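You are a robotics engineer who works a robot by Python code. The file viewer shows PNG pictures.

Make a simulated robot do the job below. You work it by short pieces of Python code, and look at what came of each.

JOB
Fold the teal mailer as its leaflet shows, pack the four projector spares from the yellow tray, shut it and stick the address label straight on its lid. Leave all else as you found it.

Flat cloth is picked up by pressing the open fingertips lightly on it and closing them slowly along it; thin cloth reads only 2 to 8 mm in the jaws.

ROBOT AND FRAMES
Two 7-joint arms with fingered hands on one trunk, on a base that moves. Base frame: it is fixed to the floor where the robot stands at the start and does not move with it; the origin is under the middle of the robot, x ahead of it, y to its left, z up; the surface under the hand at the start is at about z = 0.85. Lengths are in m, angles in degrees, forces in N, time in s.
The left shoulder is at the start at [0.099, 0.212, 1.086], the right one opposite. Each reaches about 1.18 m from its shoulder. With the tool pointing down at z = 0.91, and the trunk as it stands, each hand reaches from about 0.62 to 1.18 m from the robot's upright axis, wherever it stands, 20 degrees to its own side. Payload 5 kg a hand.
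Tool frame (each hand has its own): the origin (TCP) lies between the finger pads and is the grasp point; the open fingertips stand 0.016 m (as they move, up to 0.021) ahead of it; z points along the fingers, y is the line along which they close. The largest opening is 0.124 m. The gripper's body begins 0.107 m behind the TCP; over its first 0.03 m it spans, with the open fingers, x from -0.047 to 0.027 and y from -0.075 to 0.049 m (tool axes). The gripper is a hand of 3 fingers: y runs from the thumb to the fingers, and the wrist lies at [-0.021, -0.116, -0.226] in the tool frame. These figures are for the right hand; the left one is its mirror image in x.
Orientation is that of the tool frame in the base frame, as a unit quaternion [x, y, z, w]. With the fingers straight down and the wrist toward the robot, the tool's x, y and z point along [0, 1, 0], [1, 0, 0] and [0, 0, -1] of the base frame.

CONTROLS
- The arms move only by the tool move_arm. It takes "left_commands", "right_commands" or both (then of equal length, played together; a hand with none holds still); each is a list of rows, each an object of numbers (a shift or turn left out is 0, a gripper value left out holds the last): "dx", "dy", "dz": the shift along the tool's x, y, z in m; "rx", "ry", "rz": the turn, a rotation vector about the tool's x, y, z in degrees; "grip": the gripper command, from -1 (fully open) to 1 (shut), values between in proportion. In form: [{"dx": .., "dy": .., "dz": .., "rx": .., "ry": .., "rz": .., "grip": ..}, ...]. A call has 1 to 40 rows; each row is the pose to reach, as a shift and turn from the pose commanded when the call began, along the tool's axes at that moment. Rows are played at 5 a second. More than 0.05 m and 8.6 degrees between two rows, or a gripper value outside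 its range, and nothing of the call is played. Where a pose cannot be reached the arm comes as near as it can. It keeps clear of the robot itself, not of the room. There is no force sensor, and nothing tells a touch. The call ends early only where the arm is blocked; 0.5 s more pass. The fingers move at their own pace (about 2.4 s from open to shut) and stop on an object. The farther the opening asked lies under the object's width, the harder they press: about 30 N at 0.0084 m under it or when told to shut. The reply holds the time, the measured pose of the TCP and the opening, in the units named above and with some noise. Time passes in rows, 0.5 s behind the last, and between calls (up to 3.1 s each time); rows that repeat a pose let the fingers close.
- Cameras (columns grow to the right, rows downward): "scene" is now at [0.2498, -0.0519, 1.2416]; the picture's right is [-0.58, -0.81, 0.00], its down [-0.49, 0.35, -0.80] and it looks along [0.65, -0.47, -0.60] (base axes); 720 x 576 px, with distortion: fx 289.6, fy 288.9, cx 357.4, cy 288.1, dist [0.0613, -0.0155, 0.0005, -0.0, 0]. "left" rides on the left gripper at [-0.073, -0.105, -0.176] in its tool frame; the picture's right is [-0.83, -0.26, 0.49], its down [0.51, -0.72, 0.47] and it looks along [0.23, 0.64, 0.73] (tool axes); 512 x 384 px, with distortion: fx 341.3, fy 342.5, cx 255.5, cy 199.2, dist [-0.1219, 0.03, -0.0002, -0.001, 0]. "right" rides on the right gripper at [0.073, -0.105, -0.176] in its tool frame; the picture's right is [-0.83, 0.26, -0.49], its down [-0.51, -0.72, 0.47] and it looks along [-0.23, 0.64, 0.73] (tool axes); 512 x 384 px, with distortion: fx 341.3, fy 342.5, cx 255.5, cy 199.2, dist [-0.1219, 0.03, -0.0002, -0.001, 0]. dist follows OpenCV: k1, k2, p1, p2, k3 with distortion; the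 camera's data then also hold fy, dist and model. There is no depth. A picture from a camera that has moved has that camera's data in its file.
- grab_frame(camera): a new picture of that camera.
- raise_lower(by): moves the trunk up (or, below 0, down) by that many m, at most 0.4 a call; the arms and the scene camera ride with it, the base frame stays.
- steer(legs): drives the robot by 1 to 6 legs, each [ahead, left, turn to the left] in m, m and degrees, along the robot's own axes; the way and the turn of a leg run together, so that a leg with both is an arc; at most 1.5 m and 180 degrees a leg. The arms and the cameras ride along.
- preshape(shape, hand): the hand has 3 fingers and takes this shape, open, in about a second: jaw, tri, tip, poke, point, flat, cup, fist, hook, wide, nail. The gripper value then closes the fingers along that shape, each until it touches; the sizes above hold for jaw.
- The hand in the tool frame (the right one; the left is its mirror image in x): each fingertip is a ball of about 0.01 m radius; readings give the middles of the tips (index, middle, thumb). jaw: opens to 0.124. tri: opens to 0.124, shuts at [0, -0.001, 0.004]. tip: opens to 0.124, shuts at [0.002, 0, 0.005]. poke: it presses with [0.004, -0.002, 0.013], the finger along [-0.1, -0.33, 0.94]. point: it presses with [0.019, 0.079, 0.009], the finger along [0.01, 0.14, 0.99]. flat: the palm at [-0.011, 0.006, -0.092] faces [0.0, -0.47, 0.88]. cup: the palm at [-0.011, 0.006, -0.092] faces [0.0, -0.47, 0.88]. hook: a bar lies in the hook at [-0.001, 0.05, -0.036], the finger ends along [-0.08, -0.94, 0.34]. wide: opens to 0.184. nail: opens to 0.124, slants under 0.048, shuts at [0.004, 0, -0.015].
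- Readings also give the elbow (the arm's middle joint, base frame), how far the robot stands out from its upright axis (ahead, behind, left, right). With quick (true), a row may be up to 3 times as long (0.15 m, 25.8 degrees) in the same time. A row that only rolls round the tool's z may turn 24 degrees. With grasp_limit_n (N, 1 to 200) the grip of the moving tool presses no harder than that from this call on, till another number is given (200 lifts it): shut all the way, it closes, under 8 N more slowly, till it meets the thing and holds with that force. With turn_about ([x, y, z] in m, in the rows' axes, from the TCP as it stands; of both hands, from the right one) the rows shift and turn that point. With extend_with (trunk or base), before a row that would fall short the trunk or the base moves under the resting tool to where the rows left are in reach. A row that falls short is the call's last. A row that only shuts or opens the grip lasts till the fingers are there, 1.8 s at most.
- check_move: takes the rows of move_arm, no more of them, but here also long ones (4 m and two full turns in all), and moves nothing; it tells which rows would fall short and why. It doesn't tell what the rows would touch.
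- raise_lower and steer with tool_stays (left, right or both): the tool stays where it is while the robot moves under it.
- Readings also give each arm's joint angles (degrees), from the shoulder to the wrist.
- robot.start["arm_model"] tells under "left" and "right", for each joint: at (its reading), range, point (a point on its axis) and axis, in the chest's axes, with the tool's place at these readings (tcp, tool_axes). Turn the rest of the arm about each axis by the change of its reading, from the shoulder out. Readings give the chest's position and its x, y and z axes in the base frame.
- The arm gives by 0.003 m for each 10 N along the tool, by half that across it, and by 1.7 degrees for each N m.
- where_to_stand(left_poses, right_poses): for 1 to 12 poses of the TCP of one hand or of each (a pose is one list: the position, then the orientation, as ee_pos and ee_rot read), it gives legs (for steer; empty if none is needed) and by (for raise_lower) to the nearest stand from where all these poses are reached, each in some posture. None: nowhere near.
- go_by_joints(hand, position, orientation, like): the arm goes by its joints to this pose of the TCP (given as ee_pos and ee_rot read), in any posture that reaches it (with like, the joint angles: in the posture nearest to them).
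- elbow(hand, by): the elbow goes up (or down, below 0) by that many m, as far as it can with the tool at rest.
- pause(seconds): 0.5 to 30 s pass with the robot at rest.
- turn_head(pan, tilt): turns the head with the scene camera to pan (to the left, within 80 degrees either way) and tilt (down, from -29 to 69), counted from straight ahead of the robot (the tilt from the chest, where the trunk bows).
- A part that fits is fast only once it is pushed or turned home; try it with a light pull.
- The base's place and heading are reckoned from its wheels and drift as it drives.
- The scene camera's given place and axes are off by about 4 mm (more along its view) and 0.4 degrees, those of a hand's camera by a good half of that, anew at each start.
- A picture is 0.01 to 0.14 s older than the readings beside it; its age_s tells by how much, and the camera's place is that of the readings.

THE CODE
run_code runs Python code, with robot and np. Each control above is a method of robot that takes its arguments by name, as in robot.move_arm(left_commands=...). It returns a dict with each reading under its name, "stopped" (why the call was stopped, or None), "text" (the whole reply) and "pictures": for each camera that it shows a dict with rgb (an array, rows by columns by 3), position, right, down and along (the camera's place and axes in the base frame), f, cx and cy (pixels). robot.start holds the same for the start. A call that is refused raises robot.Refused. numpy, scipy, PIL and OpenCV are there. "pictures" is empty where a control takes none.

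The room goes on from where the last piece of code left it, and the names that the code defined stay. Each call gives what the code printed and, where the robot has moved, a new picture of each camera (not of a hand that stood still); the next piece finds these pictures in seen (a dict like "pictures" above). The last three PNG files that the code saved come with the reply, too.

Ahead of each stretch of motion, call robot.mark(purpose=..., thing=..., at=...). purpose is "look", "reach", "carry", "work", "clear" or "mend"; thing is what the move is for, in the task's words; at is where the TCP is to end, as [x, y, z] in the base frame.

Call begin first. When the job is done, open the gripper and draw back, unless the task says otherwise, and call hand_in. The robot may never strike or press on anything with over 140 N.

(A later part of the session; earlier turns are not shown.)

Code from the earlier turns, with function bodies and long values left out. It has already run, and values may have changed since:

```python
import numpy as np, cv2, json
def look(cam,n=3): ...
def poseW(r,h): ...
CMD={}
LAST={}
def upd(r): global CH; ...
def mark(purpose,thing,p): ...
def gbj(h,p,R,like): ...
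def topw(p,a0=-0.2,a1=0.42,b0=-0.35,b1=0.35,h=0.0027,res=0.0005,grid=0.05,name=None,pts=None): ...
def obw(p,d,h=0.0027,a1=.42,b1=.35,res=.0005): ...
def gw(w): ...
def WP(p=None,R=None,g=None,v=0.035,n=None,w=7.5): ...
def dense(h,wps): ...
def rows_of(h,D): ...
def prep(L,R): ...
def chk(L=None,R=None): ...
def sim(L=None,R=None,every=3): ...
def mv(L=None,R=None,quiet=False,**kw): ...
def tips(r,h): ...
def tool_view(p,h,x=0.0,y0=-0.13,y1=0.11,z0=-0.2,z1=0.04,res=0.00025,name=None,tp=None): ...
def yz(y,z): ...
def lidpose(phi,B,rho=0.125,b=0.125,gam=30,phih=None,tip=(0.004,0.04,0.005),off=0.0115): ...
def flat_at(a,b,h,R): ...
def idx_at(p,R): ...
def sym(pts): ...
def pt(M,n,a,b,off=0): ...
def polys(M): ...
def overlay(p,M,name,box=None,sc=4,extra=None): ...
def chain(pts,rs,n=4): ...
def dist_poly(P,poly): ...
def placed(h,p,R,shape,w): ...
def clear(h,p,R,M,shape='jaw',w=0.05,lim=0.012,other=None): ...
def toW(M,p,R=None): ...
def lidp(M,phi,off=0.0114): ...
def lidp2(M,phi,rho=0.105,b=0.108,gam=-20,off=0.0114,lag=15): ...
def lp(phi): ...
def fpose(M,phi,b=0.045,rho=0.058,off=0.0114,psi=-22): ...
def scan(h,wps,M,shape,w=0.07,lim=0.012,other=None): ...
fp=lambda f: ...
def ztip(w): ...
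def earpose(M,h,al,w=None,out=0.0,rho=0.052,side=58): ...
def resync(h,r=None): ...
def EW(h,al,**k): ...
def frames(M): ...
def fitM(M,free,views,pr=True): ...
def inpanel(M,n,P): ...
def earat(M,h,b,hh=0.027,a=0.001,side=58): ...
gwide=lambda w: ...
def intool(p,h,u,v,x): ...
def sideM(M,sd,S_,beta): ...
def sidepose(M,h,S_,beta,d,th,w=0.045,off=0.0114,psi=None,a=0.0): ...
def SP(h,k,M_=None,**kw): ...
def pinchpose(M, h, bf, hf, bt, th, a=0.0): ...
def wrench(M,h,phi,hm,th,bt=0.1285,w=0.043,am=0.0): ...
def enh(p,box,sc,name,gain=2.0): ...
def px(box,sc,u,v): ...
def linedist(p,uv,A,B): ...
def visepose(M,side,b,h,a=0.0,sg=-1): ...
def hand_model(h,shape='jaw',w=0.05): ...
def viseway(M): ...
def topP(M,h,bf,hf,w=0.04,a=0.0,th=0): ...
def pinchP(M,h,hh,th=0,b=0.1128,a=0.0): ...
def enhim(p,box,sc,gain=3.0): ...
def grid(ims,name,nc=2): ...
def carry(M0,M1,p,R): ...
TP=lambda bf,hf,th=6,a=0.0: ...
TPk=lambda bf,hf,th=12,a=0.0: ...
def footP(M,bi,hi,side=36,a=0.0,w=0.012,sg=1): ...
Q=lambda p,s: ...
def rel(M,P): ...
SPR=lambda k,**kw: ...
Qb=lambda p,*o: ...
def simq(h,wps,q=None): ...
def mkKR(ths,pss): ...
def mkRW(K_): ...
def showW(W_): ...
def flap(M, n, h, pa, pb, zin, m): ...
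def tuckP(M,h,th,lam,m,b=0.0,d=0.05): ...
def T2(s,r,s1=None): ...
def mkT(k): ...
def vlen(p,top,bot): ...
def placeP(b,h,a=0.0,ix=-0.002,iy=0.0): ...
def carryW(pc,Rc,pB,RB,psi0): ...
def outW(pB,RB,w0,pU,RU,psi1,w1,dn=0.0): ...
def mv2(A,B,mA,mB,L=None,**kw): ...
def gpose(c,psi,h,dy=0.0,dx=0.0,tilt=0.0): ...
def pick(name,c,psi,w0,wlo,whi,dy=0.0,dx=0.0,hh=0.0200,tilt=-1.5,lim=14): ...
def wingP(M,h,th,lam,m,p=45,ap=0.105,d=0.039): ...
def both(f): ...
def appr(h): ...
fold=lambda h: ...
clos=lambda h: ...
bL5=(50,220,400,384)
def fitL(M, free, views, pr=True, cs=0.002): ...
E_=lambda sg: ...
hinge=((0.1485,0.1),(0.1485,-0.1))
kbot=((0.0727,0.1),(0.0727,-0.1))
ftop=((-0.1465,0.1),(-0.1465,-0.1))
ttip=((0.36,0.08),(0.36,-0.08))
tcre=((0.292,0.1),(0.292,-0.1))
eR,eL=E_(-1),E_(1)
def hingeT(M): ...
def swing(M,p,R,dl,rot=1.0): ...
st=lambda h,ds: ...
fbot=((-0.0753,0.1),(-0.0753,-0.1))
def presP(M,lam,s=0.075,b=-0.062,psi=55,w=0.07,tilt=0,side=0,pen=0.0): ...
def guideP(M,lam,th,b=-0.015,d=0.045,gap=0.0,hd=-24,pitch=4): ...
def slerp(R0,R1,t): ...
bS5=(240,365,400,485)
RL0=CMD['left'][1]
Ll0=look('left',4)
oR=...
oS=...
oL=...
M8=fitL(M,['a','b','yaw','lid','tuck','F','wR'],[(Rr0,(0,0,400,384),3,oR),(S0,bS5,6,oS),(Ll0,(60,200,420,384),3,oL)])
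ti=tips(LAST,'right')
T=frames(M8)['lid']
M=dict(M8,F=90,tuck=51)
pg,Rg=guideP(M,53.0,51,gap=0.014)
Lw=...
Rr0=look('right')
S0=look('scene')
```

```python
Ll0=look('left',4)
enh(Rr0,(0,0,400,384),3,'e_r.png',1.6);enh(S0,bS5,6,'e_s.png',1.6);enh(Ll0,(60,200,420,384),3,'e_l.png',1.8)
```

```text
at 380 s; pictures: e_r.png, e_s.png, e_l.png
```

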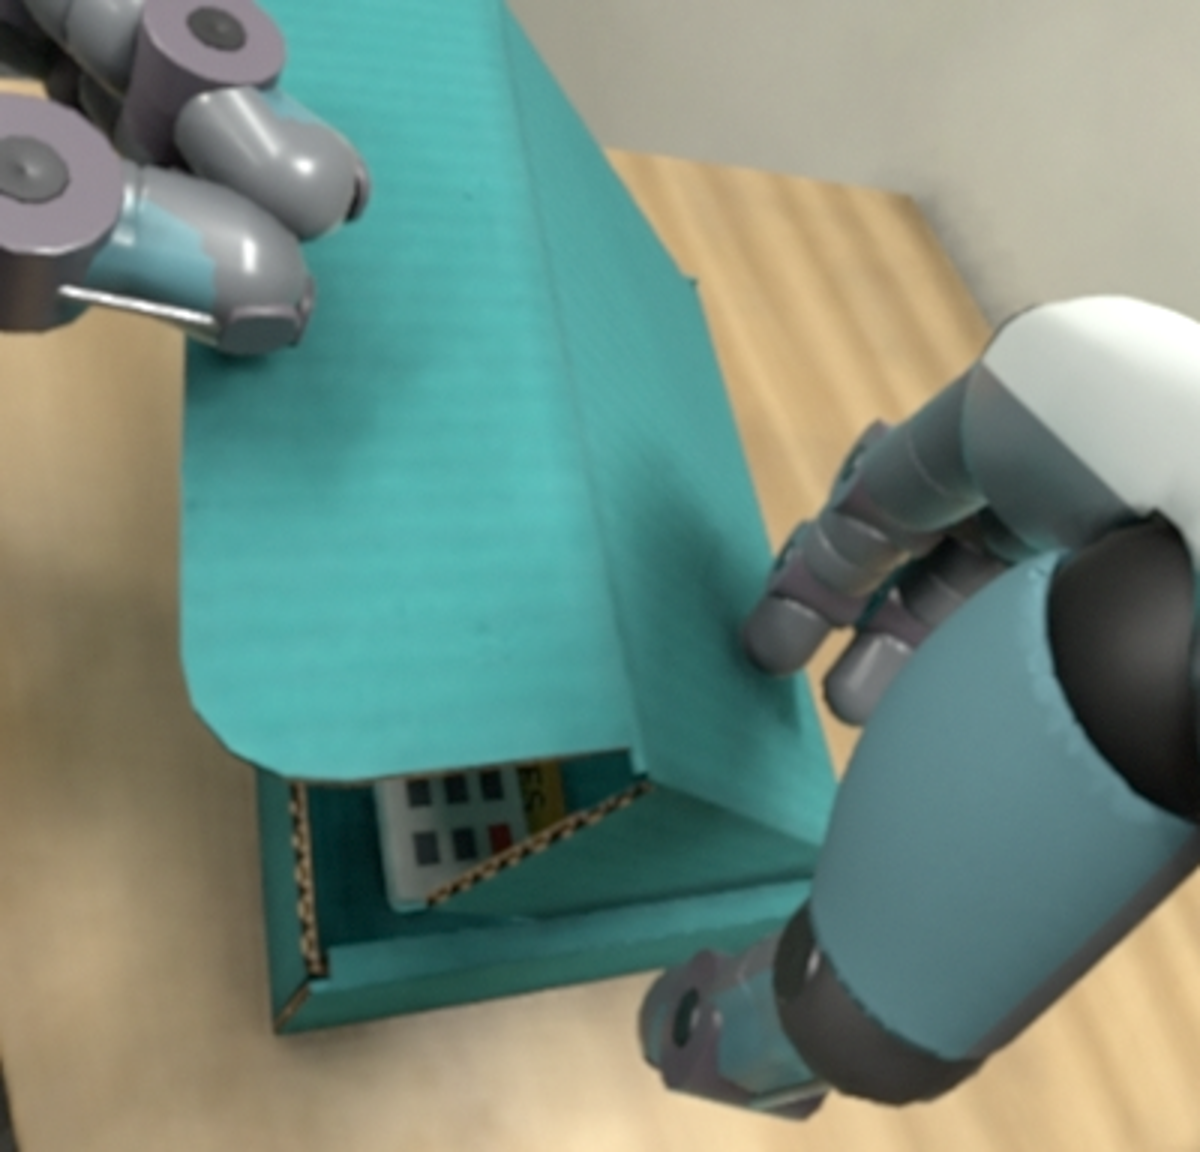

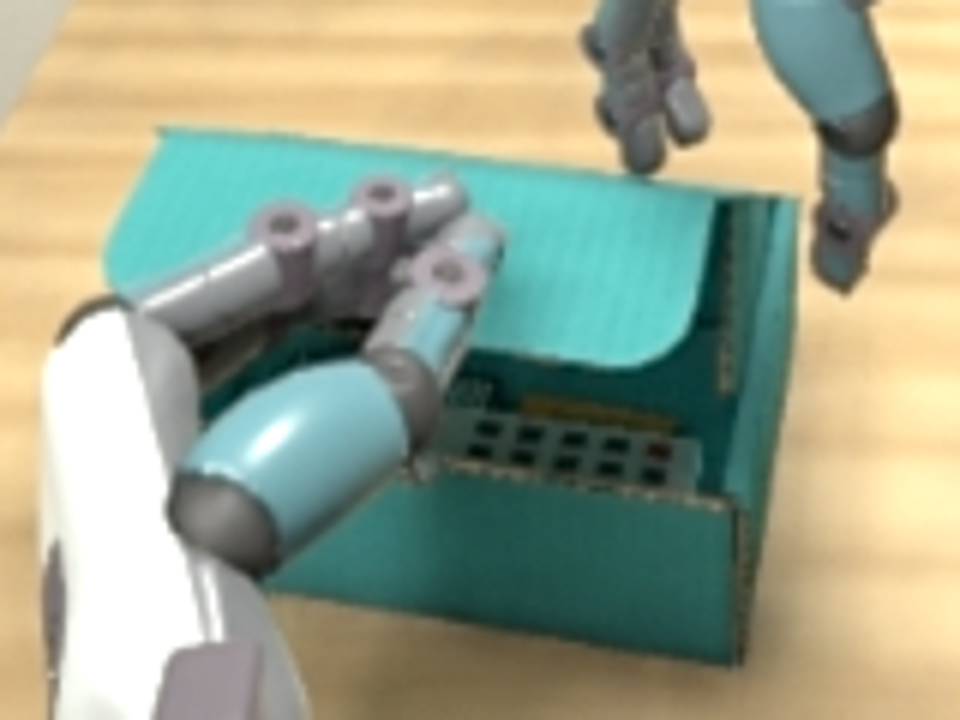

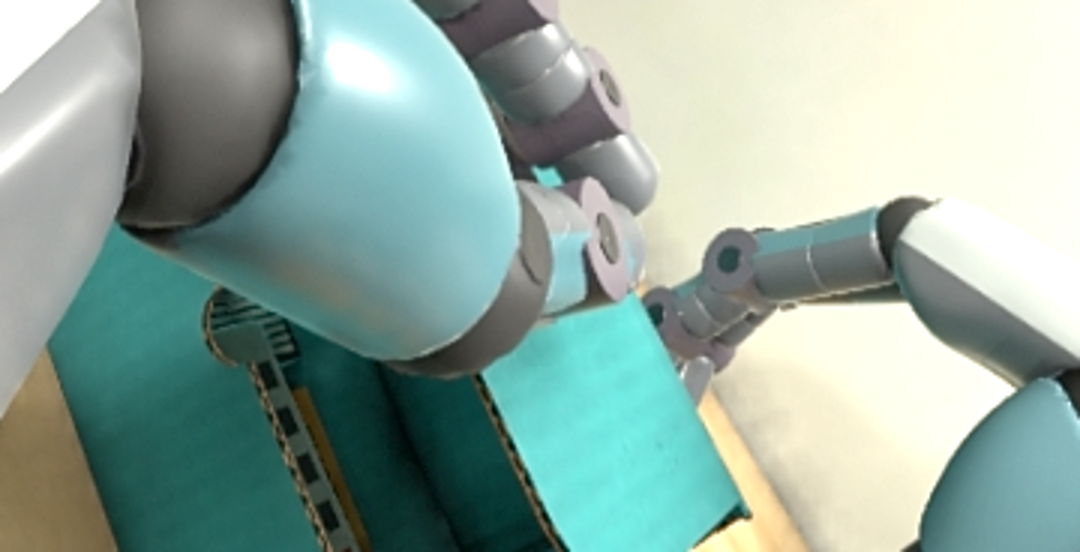

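```python
oR=[('F',-0.1465,-0.113,318,972),('F',*ftop,297,790),('F',*fbot,258,790),('F',*fbot,274,1020),('tuck',*ttip,185,380,0),('tuck',*ttip,182,640,0),('lid',0.286,-0.1056,648,785),('wR',0.2639,-0.169,430,902),('lid',*hinge,700,292,-0.0014),('lid',*hinge,770,545,-0.0014),('tuck',0.292,-0.1,630,747)]
oS=[('F',*ftop,620,480),('F',-0.1465,-0.113,735,499),('F',*fbot,300,597),('F',*fbot,720,664),('tuck',*ttip,500,352),('tuck',*ttip,600,367),('lid',0.292,0.1056,160,130),('lid',0.292,-0.1056,728,198),('K',0.1485,-0.113,785,198)]
oL=[('F',*fbot,50,350),('F',*fbot,115,545),('F',*ftop,258,380),('F',*ftop,325,540),('tuck',*ttip,482,385),('tuck',*ttip,556,545),('lid',0.292,-0.1056,748,515),('tuck',*tcre,650,320,-0.0014),('tuck',*tcre,730,480,-0.0014)]
M9=fitL(M,['a','b','yaw','lid','tuck','F','wR'],[(Rr0,(0,0,400,384),3,oR),(S0,bS5,6,oS),(Ll0,(60,200,420,384),3,oL)])
ti=tips(LAST,'right');T=frames(M9)['lid'];print(((ti-T[1])@T[0]).round(4))
ti=tips(LAST,'left');T=frames(M9)['tuck'];print(((ti-T[1])@T[0]).round(4))
print(LAST['left_fingertips'])
```

```text
{'a': 0.0102, 'b': 0.0263, 'yaw': -10.9, 'lid': 50.1, 'tuck': 50.1, 'F': 90.8, 'wR': 88.5} cam mm [ 0.7  0.7 -4.3 -0.   0.  -3.1 -0.6 -0.8  1.6] res [-0.1 -1.2  1.8  0.5  0.3 -0.6 -0.7  1.5  0.2 -1.4  0.1 -0.6 -0.2  0.2  0.2 -0.8 -0.5  0.9  0.9  0.3  0.1  0.1 -0.6 -0.7  0.4 -0.1  0.9 -0.1  0.3
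  1.  -0.4 -0.6 -0.4  0.1 -0.4  0.1  0.   1. ]
[[ 0.2214 -0.0634 -0.0094]
 [ 0.2062 -0.0767 -0.0223]
 [ 0.2544 -0.1429  0.0172]]
[[ 0.3419 -0.0234 -0.0409]
 [ 0.3492 -0.0237 -0.0189]
 [ 0.3503 -0.0329 -0.0346]]
[[-0.0079, 0.0046, 0.0051], [0.0151, 0.0029, 0.0039], [-0.0001, -0.007, 0.0029]]
at 380 s; pictures: none, as the robot has not moved
```

```python
M=dict(M9,F=90)
tipL=np.array([0.0151,0.0029,0.0039]);RG=CMD['left'][1]
eL0=poseW(LAST,'left')[0]-CMD['left'][0]
def guide2(M,lam,th,gap=0.0,b=-0.022,d=None):
    if d is None: d=0.057-0.0118*np.radians(lam+th-100.2)
    return pt(dict(M,lid=lam,tuck=th),'tuck',0.292+d,b,-(0.0118+gap))-RG@tipL
pR0,RR0=CMD['right']
cR0=pR0+RR0@[0.0089,0.044,0.0052]
T=frames(M)['lid'];cl=(cR0-T[1])@T[0];print(cl)
def pres2(M,lam,ds=0.0):
    # ball rolls on the lid as it turns
    return pt(dict(M,lid=lam),'lid',cl[0]-0.0114*np.radians(lam-50.1)+ds,cl[1],cl[2])-RR0@[0.0089,0.044,0.0052]
seq=[(50.6,50.5),(52,56),(53.5,64),(55,73),(56,82),(57,91),(58,99),(58.7,105),(59,108)]
Lw=[WP(guide2(M,l,t),RG,n=1) for l,t in seq]+[WP(n=1)]
Rw=[WP(pres2(M,l),RR0,n=1) for l,t in seq]+[WP(n=1)]
for (l,t),a,b in zip(seq,Lw,Rw):
    m=dict(M,lid=l,tuck=t)
    print(l,t,rel(M,a['p']),rel(M,b['p']),clear('left',a['p'],RG,m,'jaw',0,0.008,placed('right',b['p'],RR0,'jaw',0.07)),rel(M,pt(m,'tuck',0.36,0)))
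chk(L=Lw,R=Rw)
```

```text
[ 0.2204 -0.0621 -0.0087]
50.6 50.5 [-0.0987 -0.0235  0.183 ] [ 0.0072 -0.1037  0.1334] [('middle', 'tuck', -1)] [-0.1036 -0.      0.1539]
52 56 [-0.0992 -0.0235  0.1737] [ 0.0061 -0.1037  0.1319] [('middle', 'tuck', -2)] [-0.1038  0.      0.1432]
53.5 64 [-0.098  -0.0235  0.1624] [ 0.0051 -0.1037  0.1304] [('middle', 'tuck', -2)] [-0.1017 -0.      0.1299]
55 73 [-0.095  -0.0235  0.1513] [ 0.004  -0.1037  0.1289] [('middle', 'tuck', -3)] [-0.0971  0.      0.1163]
56 82 [-0.0904 -0.0235  0.1428] [ 0.0034 -0.1037  0.1278] [('middle', 'tuck', -3)] [-0.0905  0.      0.1056]
57 91 [-0.0851 -0.0235  0.1357] [ 0.0027 -0.1037  0.1268] [('middle', 'tuck', -3)] [-0.0824  0.      0.0964]
58 99 [-0.08   -0.0235  0.1302] [ 0.0021 -0.1037  0.1257] [('index', 'tuck', 5), ('middle', 'tuck', -3)] [-0.0743 -0.      0.0893]
58.7 105 [-0.076  -0.0235  0.1269] [ 0.0017 -0.1037  0.125 ] [('index', 'tuck', 2), ('middle', 'tuck', -4)] [-0.0677 -0.      0.0852]
59 108 [-0.074  -0.0235  0.1257] [ 0.0015 -0.1037  0.1246] [('index', 'tuck', 1), ('middle', 'tuck', -4), ('thumb', 'tuck', 8)] [-0.0643 -0.      0.0836]
10 rows: every row is in reach
left fingertips at the last pose, as now bent (base frame): [[0.681, -0.149, 0.983], [0.678, -0.148, 0.96], [0.67, -0.154, 0.975]]
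right fingertips at the last pose, as now bent (base frame): [[0.735, -0.227, 0.97], [0.746, -0.249, 0.97], [0.658, -0.275, 0.97]]
at 380 s; pictures: scene
```

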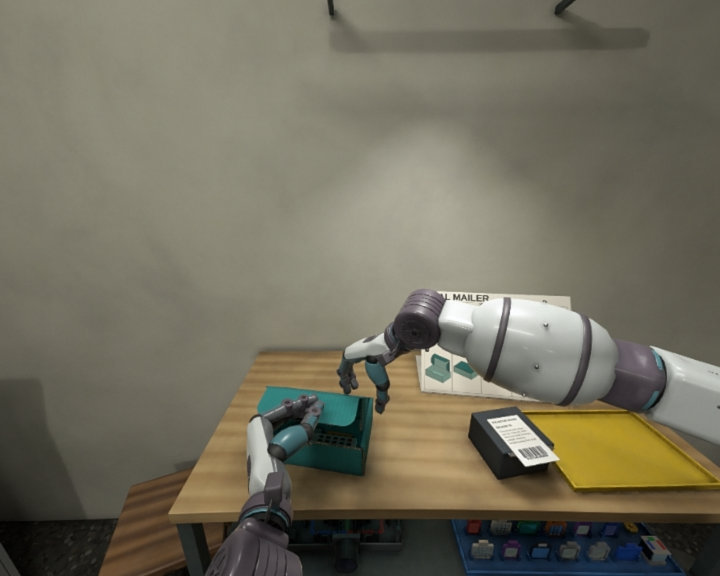

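```python
mark('work','tuck flap (fold it in behind the front wall)',Lw[-2]['p'])
r=mv(L=Lw,R=Rw)
m=dict(M,lid=59,tuck=106)
Rr0=look('right');overlay(Rr0,m,'o_r.png',(0,0,400,384),3);S0=look('scene');overlay(S0,m,'o_s.png',bS5,6);Ll0=look('left');overlay(Ll0,m,'o_l.png',(60,200,420,384),3)
```

```text
t 382.8 stopped None
  left [-0.0688  0.0172  0.1261] err mm [-1.9 -0.   0.4] deg [ 0.1 -0.1  0. ] w 0.0002 q [26, 17, -25, 129, -37, -50, 132] elb [-0.65  0.27 -0.07]
  right [-0.0072 -0.0743  0.1245] err mm [ 0.7  1.6 -0.1] deg [ 0.2 -0.2 -0.2] w 0.0685 q [106, 40, -81, 105, 70, -59, 22] elb [-0.3  -0.55  0.32]
o_r.png box (0, 0, 400, 384) sc 3
o_s.png box (240, 365, 400, 485) sc 6
o_l.png box (60, 200, 420, 384) sc 3
at 383 s; pictures: scene, right, left, o_r.png, o_s.png, o_l.png
```

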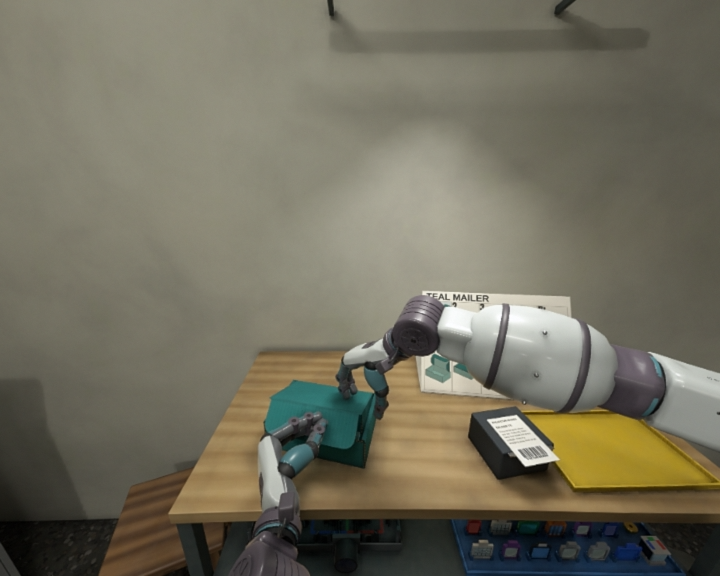

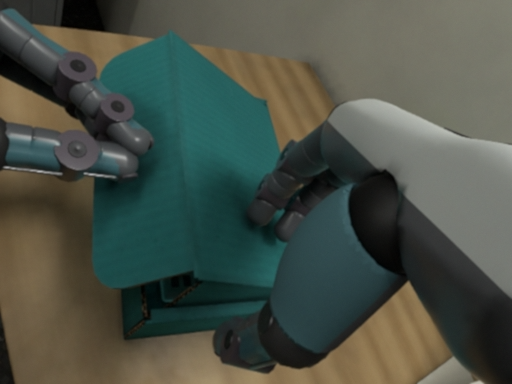

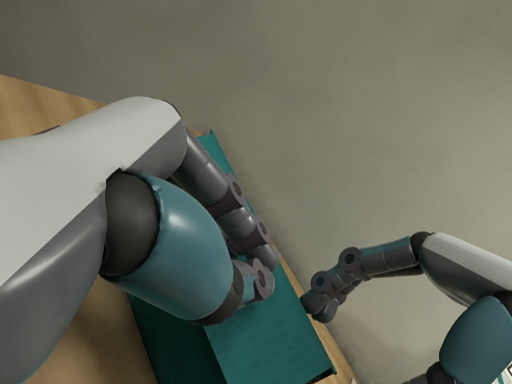

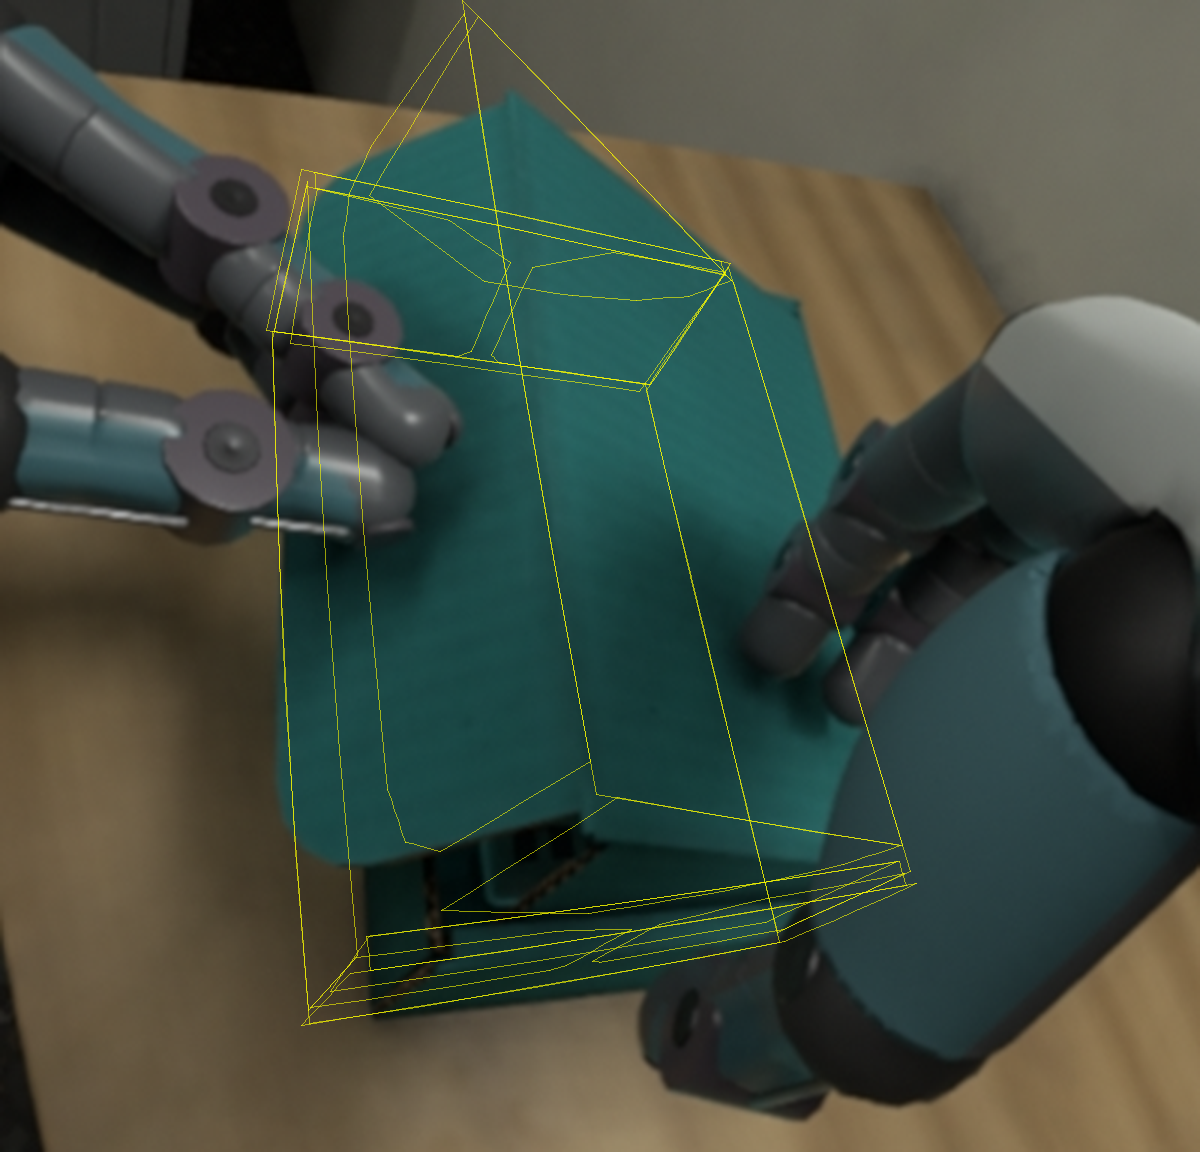

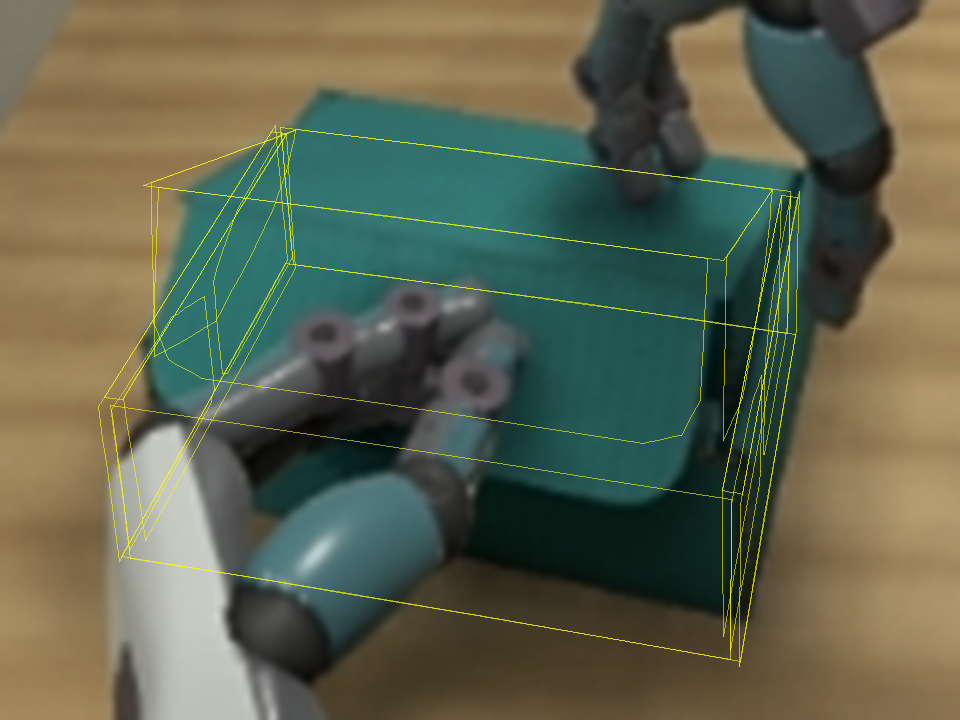

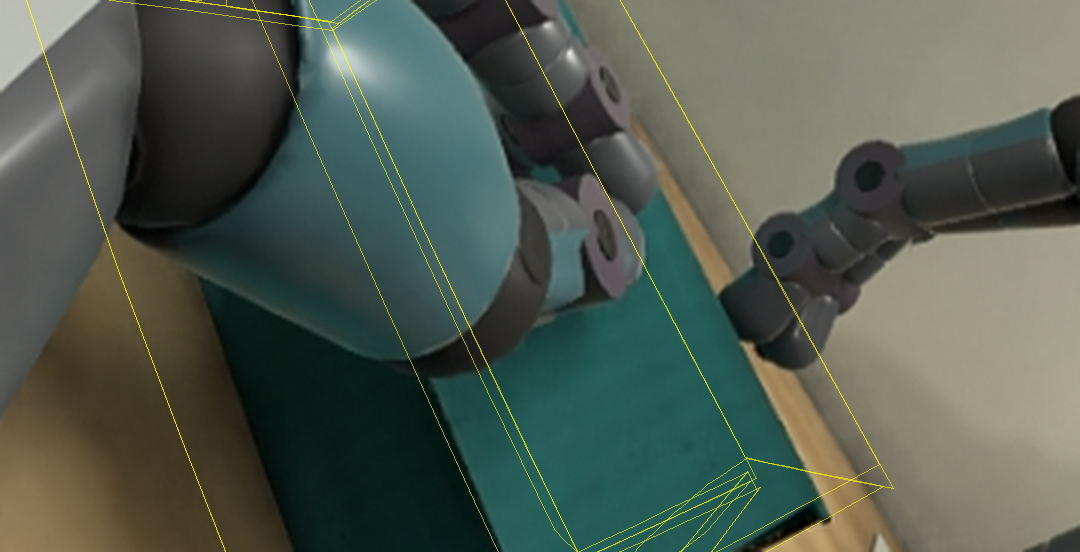

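```python
enh(Rr0,(0,0,400,384),3,'e_r.png',2.0);enh(S0,bS5,6,'e_s.png',2.0);enh(Ll0,(60,100,420,384),3,'e_l.png',2.2)
```

```text
at 383 s; pictures: e_r.png, e_s.png, e_l.png
```

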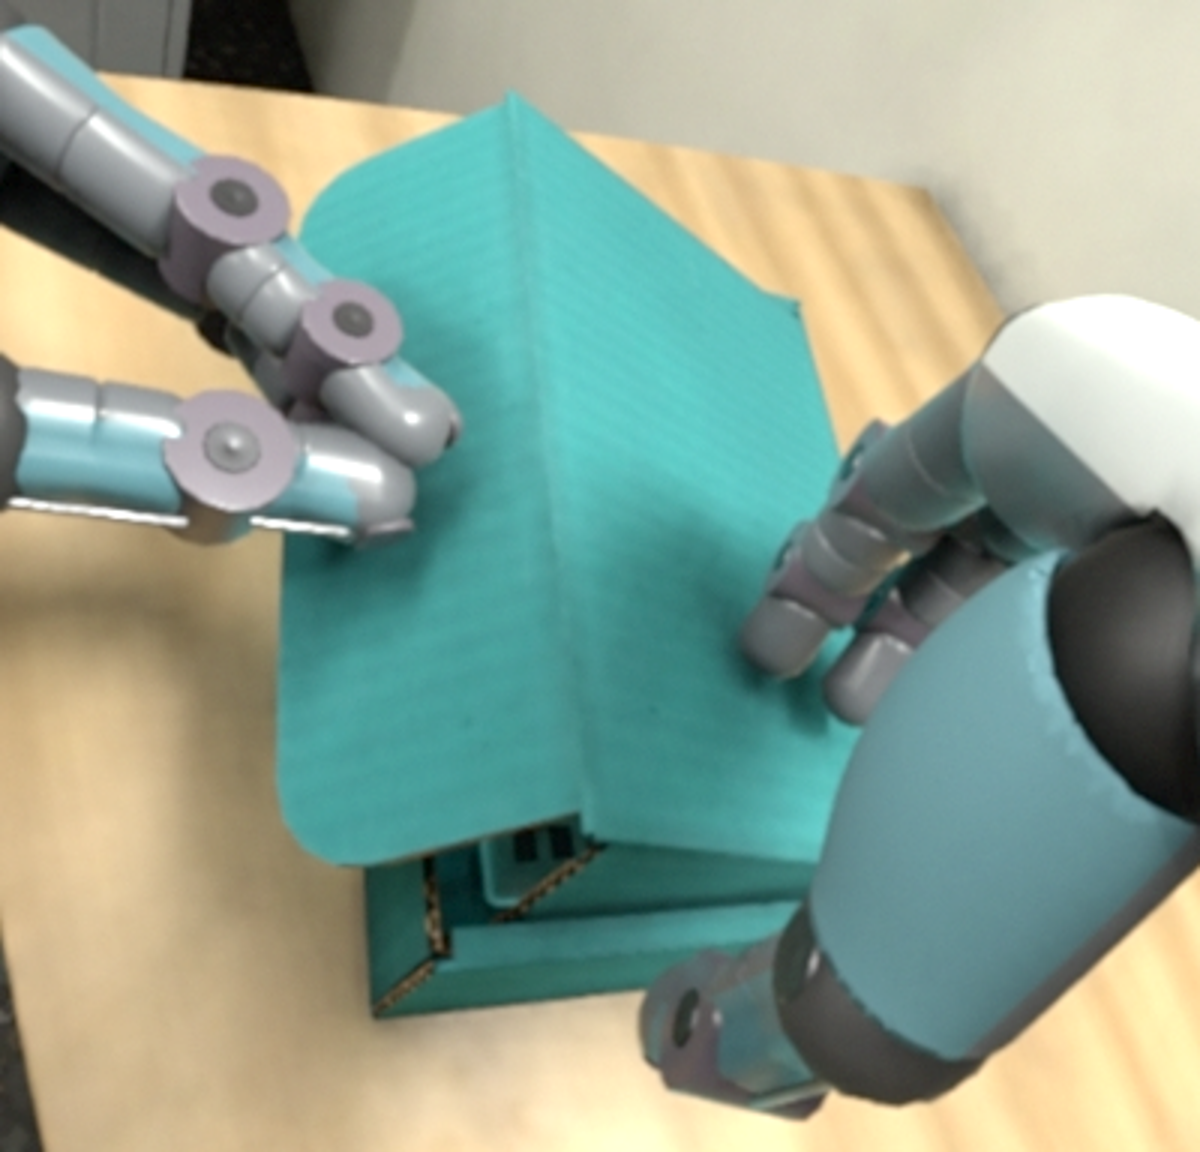

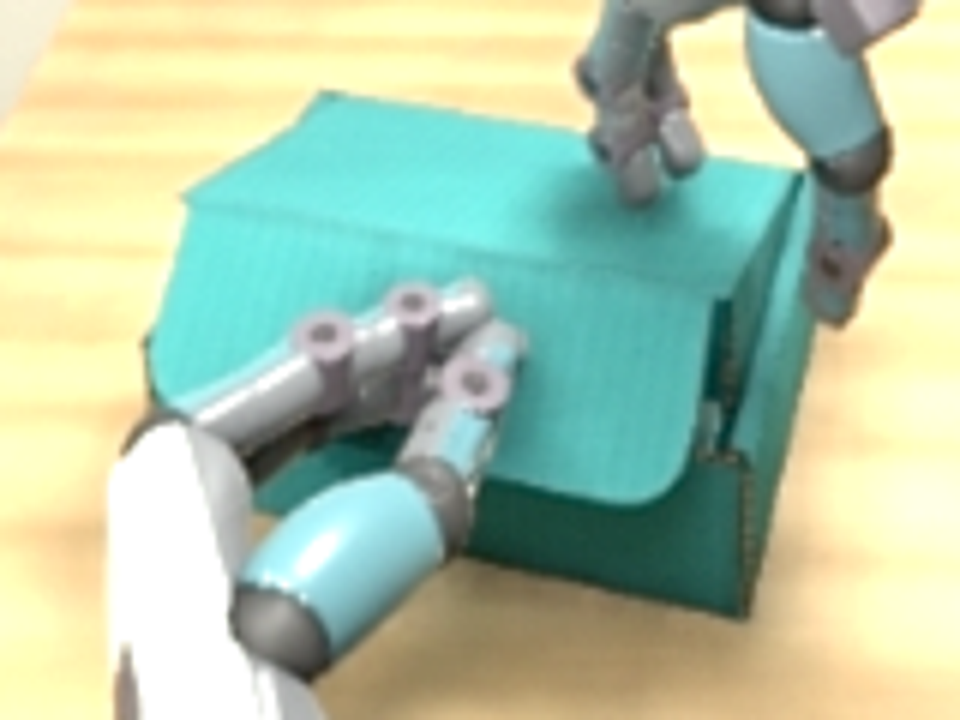

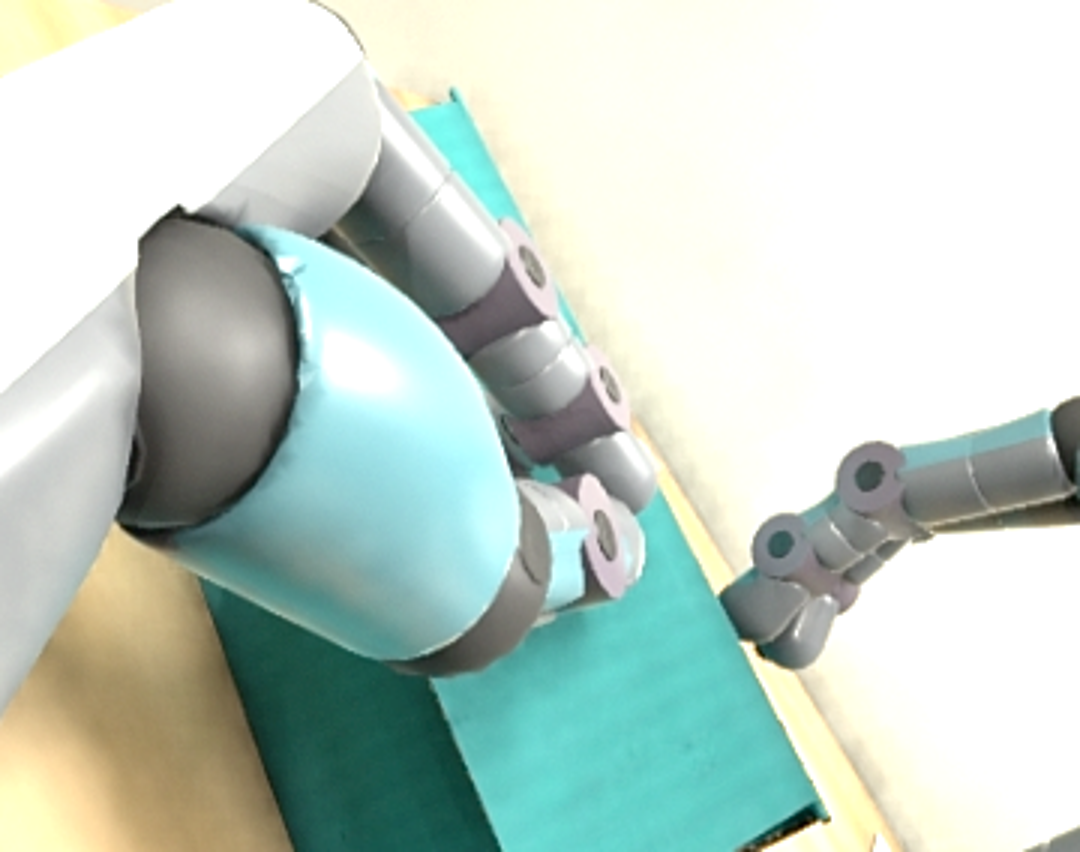

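```python
oR=[('F',-0.1465,-0.113,443,952),('F',*ftop,428,865),('F',*fbot,365,875),('F',*fbot,373,1010),('tuck',*ttip,282,580,0),('tuck',*ttip,278,770,0),('lid',0.286,-0.1056,605,846),('lid',*hinge,803,320,-0.0014),('lid',*hinge,835,440,-0.0014),('tuck',0.292,-0.1,580,813),('lid',0.292,0.1056,511,92)]
oS=[('F',-0.1465,-0.113,742,457),('F',*fbot,480,561),('F',*fbot,720,614),('tuck',*ttip,500,486),('tuck',*ttip,610,505),('lid',0.292,0.1056,182,196),('lid',0.292,-0.1056,730,298),('K',0.1485,-0.113,808,176),('K',0.1485,0.113,322,92)]
oL=[('F',*fbot,203,590),('F',*fbot,290,845),('tuck',*ttip,432,685),('tuck',*ttip,499,845),('lid',0.292,-0.1056,828,818),('lid',0.292,0.1056,453,89),('tuck',*tcre,680,525,-0.0014),('tuck',*tcre,790,740,-0.0014)]
M10=fitL(dict(M,a=0.035,lid=68,tuck=65),['a','b','yaw','lid','tuck','F','K'],[(Rr0,(0,0,400,384),3,oR),(S0,bS5,6,oS),(Ll0,(60,100,420,384),3,oL)])
ti=tips(LAST,'right');T=frames(M10)['lid'];print(((ti-T[1])@T[0]).round(4),rel(M10,ti))
ti=tips(LAST,'left');T=frames(M10)['tuck'];print(((ti-T[1])@T[0]).round(4),rel(M10,ti))
print(rel(M10,pt(M10,'tuck',0.36,0)),rel(M10,pt(M10,'tuck',0.292,0)))
overlay(Rr0,M10,'o_r.png',(0,0,400,384),3)
```

```text
{'a': 0.0326, 'b': 0.016, 'yaw': -14.7, 'lid': 66.0, 'tuck': 69.2, 'F': 91.8, 'K': 91.0} cam mm [-1.  -0.4 -3.4 -1.   1.1 -2.2  2.2 -0.7 -1. ] res [-0.8  0.6  2.2 -0.3 -1.2 -0.1 -0.3  1.1 -0.5 -0.3 -0.2  0.5 -0.3 -0.3  0.3 -0.4  0.7  0.1 -0.3  0.8  0.1 -0.8 -0.3 -0.3 -0.2  1.4  0.   1.   0.1
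  1.1  1.6 -0.9 -0.9  0.   0.3  0.1 -0.6 -0.   0.1]
[[ 0.2337 -0.0548 -0.0112]
 [ 0.2146 -0.0667 -0.0194]
 [ 0.2681 -0.137   0.0025]] [[-0.0013 -0.0548  0.1195]
 [ 0.0194 -0.0667  0.1196]
 [-0.0384 -0.137   0.1203]]
[[ 0.313  -0.0222 -0.0244]
 [ 0.3327 -0.0227 -0.0109]
 [ 0.3232 -0.0324 -0.0234]] [[-0.0915 -0.0222  0.1336]
 [-0.0955 -0.0227  0.1101]
 [-0.0979 -0.0324  0.1257]]
[-0.1065  0.      0.0829] [-0.0594  0.      0.132 ]
o_r.png box (0, 0, 400, 384) sc 3
at 383 s; pictures: o_r.png
```

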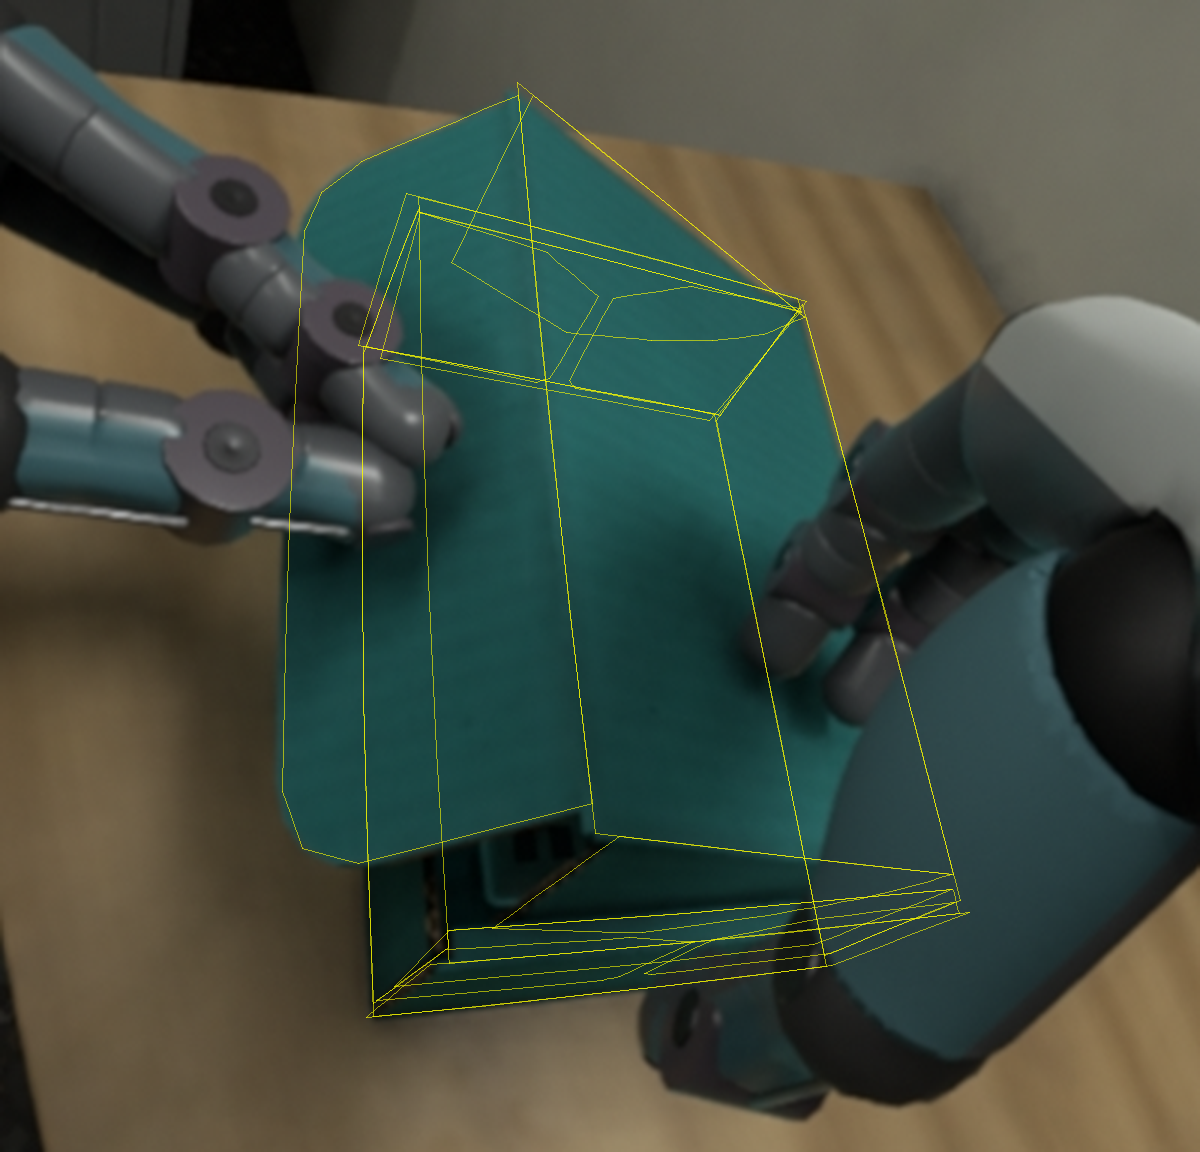

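```python
M=dict(M10,K=90,lid=67,F=90.5)
print(rel(M,CMD['right'][0]),rel(M,CMD['left'][0]),rel(M,guide2(M,67,69.2,d=0.0407,gap=-0.001)))
pB,RB=Qb([0.099,-0.036,0.066],84.3)
Rw=[WP(toW(M,[-0.002,-0.092,0.158]),slerp(RR0,RB,0.15),v=0.022),WP(toW(M,[0.06,-0.062,0.152]),slerp(RR0,RB,0.6)),WP(toW(M,[0.103,-0.04,0.112]),RB,v=0.03),WP(pB,RB,v=0.02),WP(n=1)]
Lw=[WP(guide2(M,65,65,d=0.042),RG,n=1),WP(guide2(M,61,62,d=0.044),RG,n=2),WP(guide2(M,55,58,d=0.047),RG,n=3)]
DR=dense('right',Rw);DL=dense('left',Lw);lams=[65,63,61,59,57,55]+[55]*20
for i,(p,R,g) in enumerate(DR):
    pl=DL[min(i,len(DL)-1)]
    print(i,rel(M,p),clear('right',p,R,dict(M,lid=lams[i],tuck=60),'jaw',0.07,0.014,placed('left',pl[0],pl[1],'jaw',0)))
for q,e,el in simq('right',Rw): print(q.round(),round(e,4),el.round(2))
chk(L=Lw,R=Rw)
```

```text
[-0.0159 -0.0991  0.1246] [-0.0965 -0.0241  0.1257] [-0.0977 -0.0238  0.1254]
0 [-0.0089 -0.0956  0.1413] [('index', 'lid', 14)]
1 [-0.002 -0.092  0.158] []
2 [ 0.029 -0.077  0.155] []
3 [ 0.06  -0.062  0.152] []
4 [ 0.0743 -0.0547  0.1387] []
5 [ 0.0887 -0.0473  0.1253] []
6 [ 0.103 -0.04   0.112] []
7 [ 0.1017 -0.0387  0.0967] []
8 [ 0.1003 -0.0373  0.0813] [('index', 'K', 10), ('index', 'lid', 10), ('thumb', 'K', 11), ('thumb', 'lid', 11)]
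9 [ 0.099 -0.036  0.066] [('index', 'K', 9), ('index', 'lid', 9), ('thumb', 'K', 7), ('thumb', 'lid', 7), ('thumb', 'wR', 14)]
10 [ 0.099 -0.036  0.066] [('index', 'K', 9), ('index', 'lid', 9), ('thumb', 'K', 7), ('thumb', 'lid', 7), ('thumb', 'wR', 14)]
[107.  39. -80. 103.  73. -60.  18.] 0.0 [-0.29 -0.55  0.33]
[108.  38. -79. 102.  75. -61.  15.] 0.0 [-0.29 -0.55  0.34]
[108.  35. -78.  94.  81. -60.   3.] 0.0 [-0.27 -0.52  0.33]
[108.  31. -77.  86.  86. -61.  -9.] 0.0 [-0.26 -0.5   0.33]
[107.  29. -76.  81.  89. -61. -15.] 0.0 [-0.25 -0.48  0.32]
[106.  27. -76.  76.  91. -61. -22.] 0.0 [-0.25 -0.46  0.31]
[105.  25. -75.  71.  93. -62. -29.] 0.0 [-0.24 -0.44  0.3 ]
[104.  24. -75.  71.  93. -61. -30.] 0.0 [-0.24 -0.44  0.3 ]
[103.  24. -76.  70.  93. -61. -30.] 0.0 [-0.24 -0.44  0.29]
[102.  24. -76.  70.  92. -60. -30.] 0.0 [-0.24 -0.44  0.28]
[102.  24. -76.  70.  92. -60. -30.] 0.0 [-0.24 -0.44  0.28]
11 rows: every row is in reach
left fingertips at the last pose, as now bent (base frame): [[0.682, -0.149, 1.024], [0.678, -0.148, 1.0], [0.671, -0.154, 1.015]]
right fingertips at the last pose, as now bent (base frame): [[0.851, -0.226, 0.911], [0.87, -0.242, 0.911], [0.801, -0.301, 0.912]]
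at 383 s; pictures: scene
```

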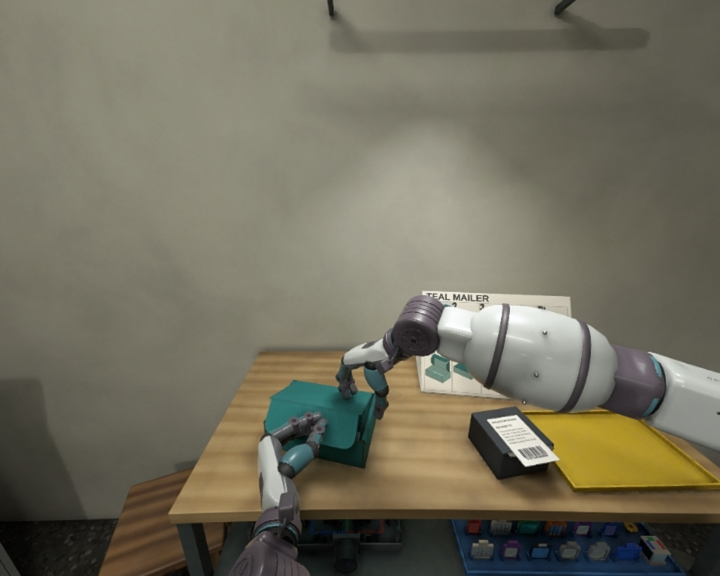

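```python
mark('mend','mailer (right fingers behind the back wall as a stop, lid eased up)',pB)
r=mv(L=Lw,R=Rw)
m=dict(M,lid=55,tuck=58)
Rr0=look('right');overlay(Rr0,m,'o_r.png',(0,0,512,384),2);S0=look('scene');overlay(S0,m,'o_s.png',bS5,6);Ll0=look('left');overlay(Ll0,m,'o_l.png',(60,100,420,384),3)
```

```text
t 385.3 stopped None
  left [-0.0645  0.0185  0.1667] err mm [0.9 1.3 0.7] deg [ 0.1 -0.1  0. ] w 0.0002 q [30, 17, -25, 132, -33, -54, 128] elb [-0.62  0.28 -0.07]
  right [ 0.1195 -0.0444  0.0664] err mm [ 0.3 -0.5  0.4] deg [-0.1  0.  -0.2] w 0.069 q [103, 24, -77, 70, 93, -59, -30] elb [-0.24 -0.44  0.28]
o_r.png box (0, 0, 512, 384) sc 2
o_s.png box (240, 365, 400, 485) sc 6
o_l.png box (60, 100, 420, 384) sc 3
at 385 s; pictures: scene, right, left, o_r.png, o_s.png, o_l.png
```

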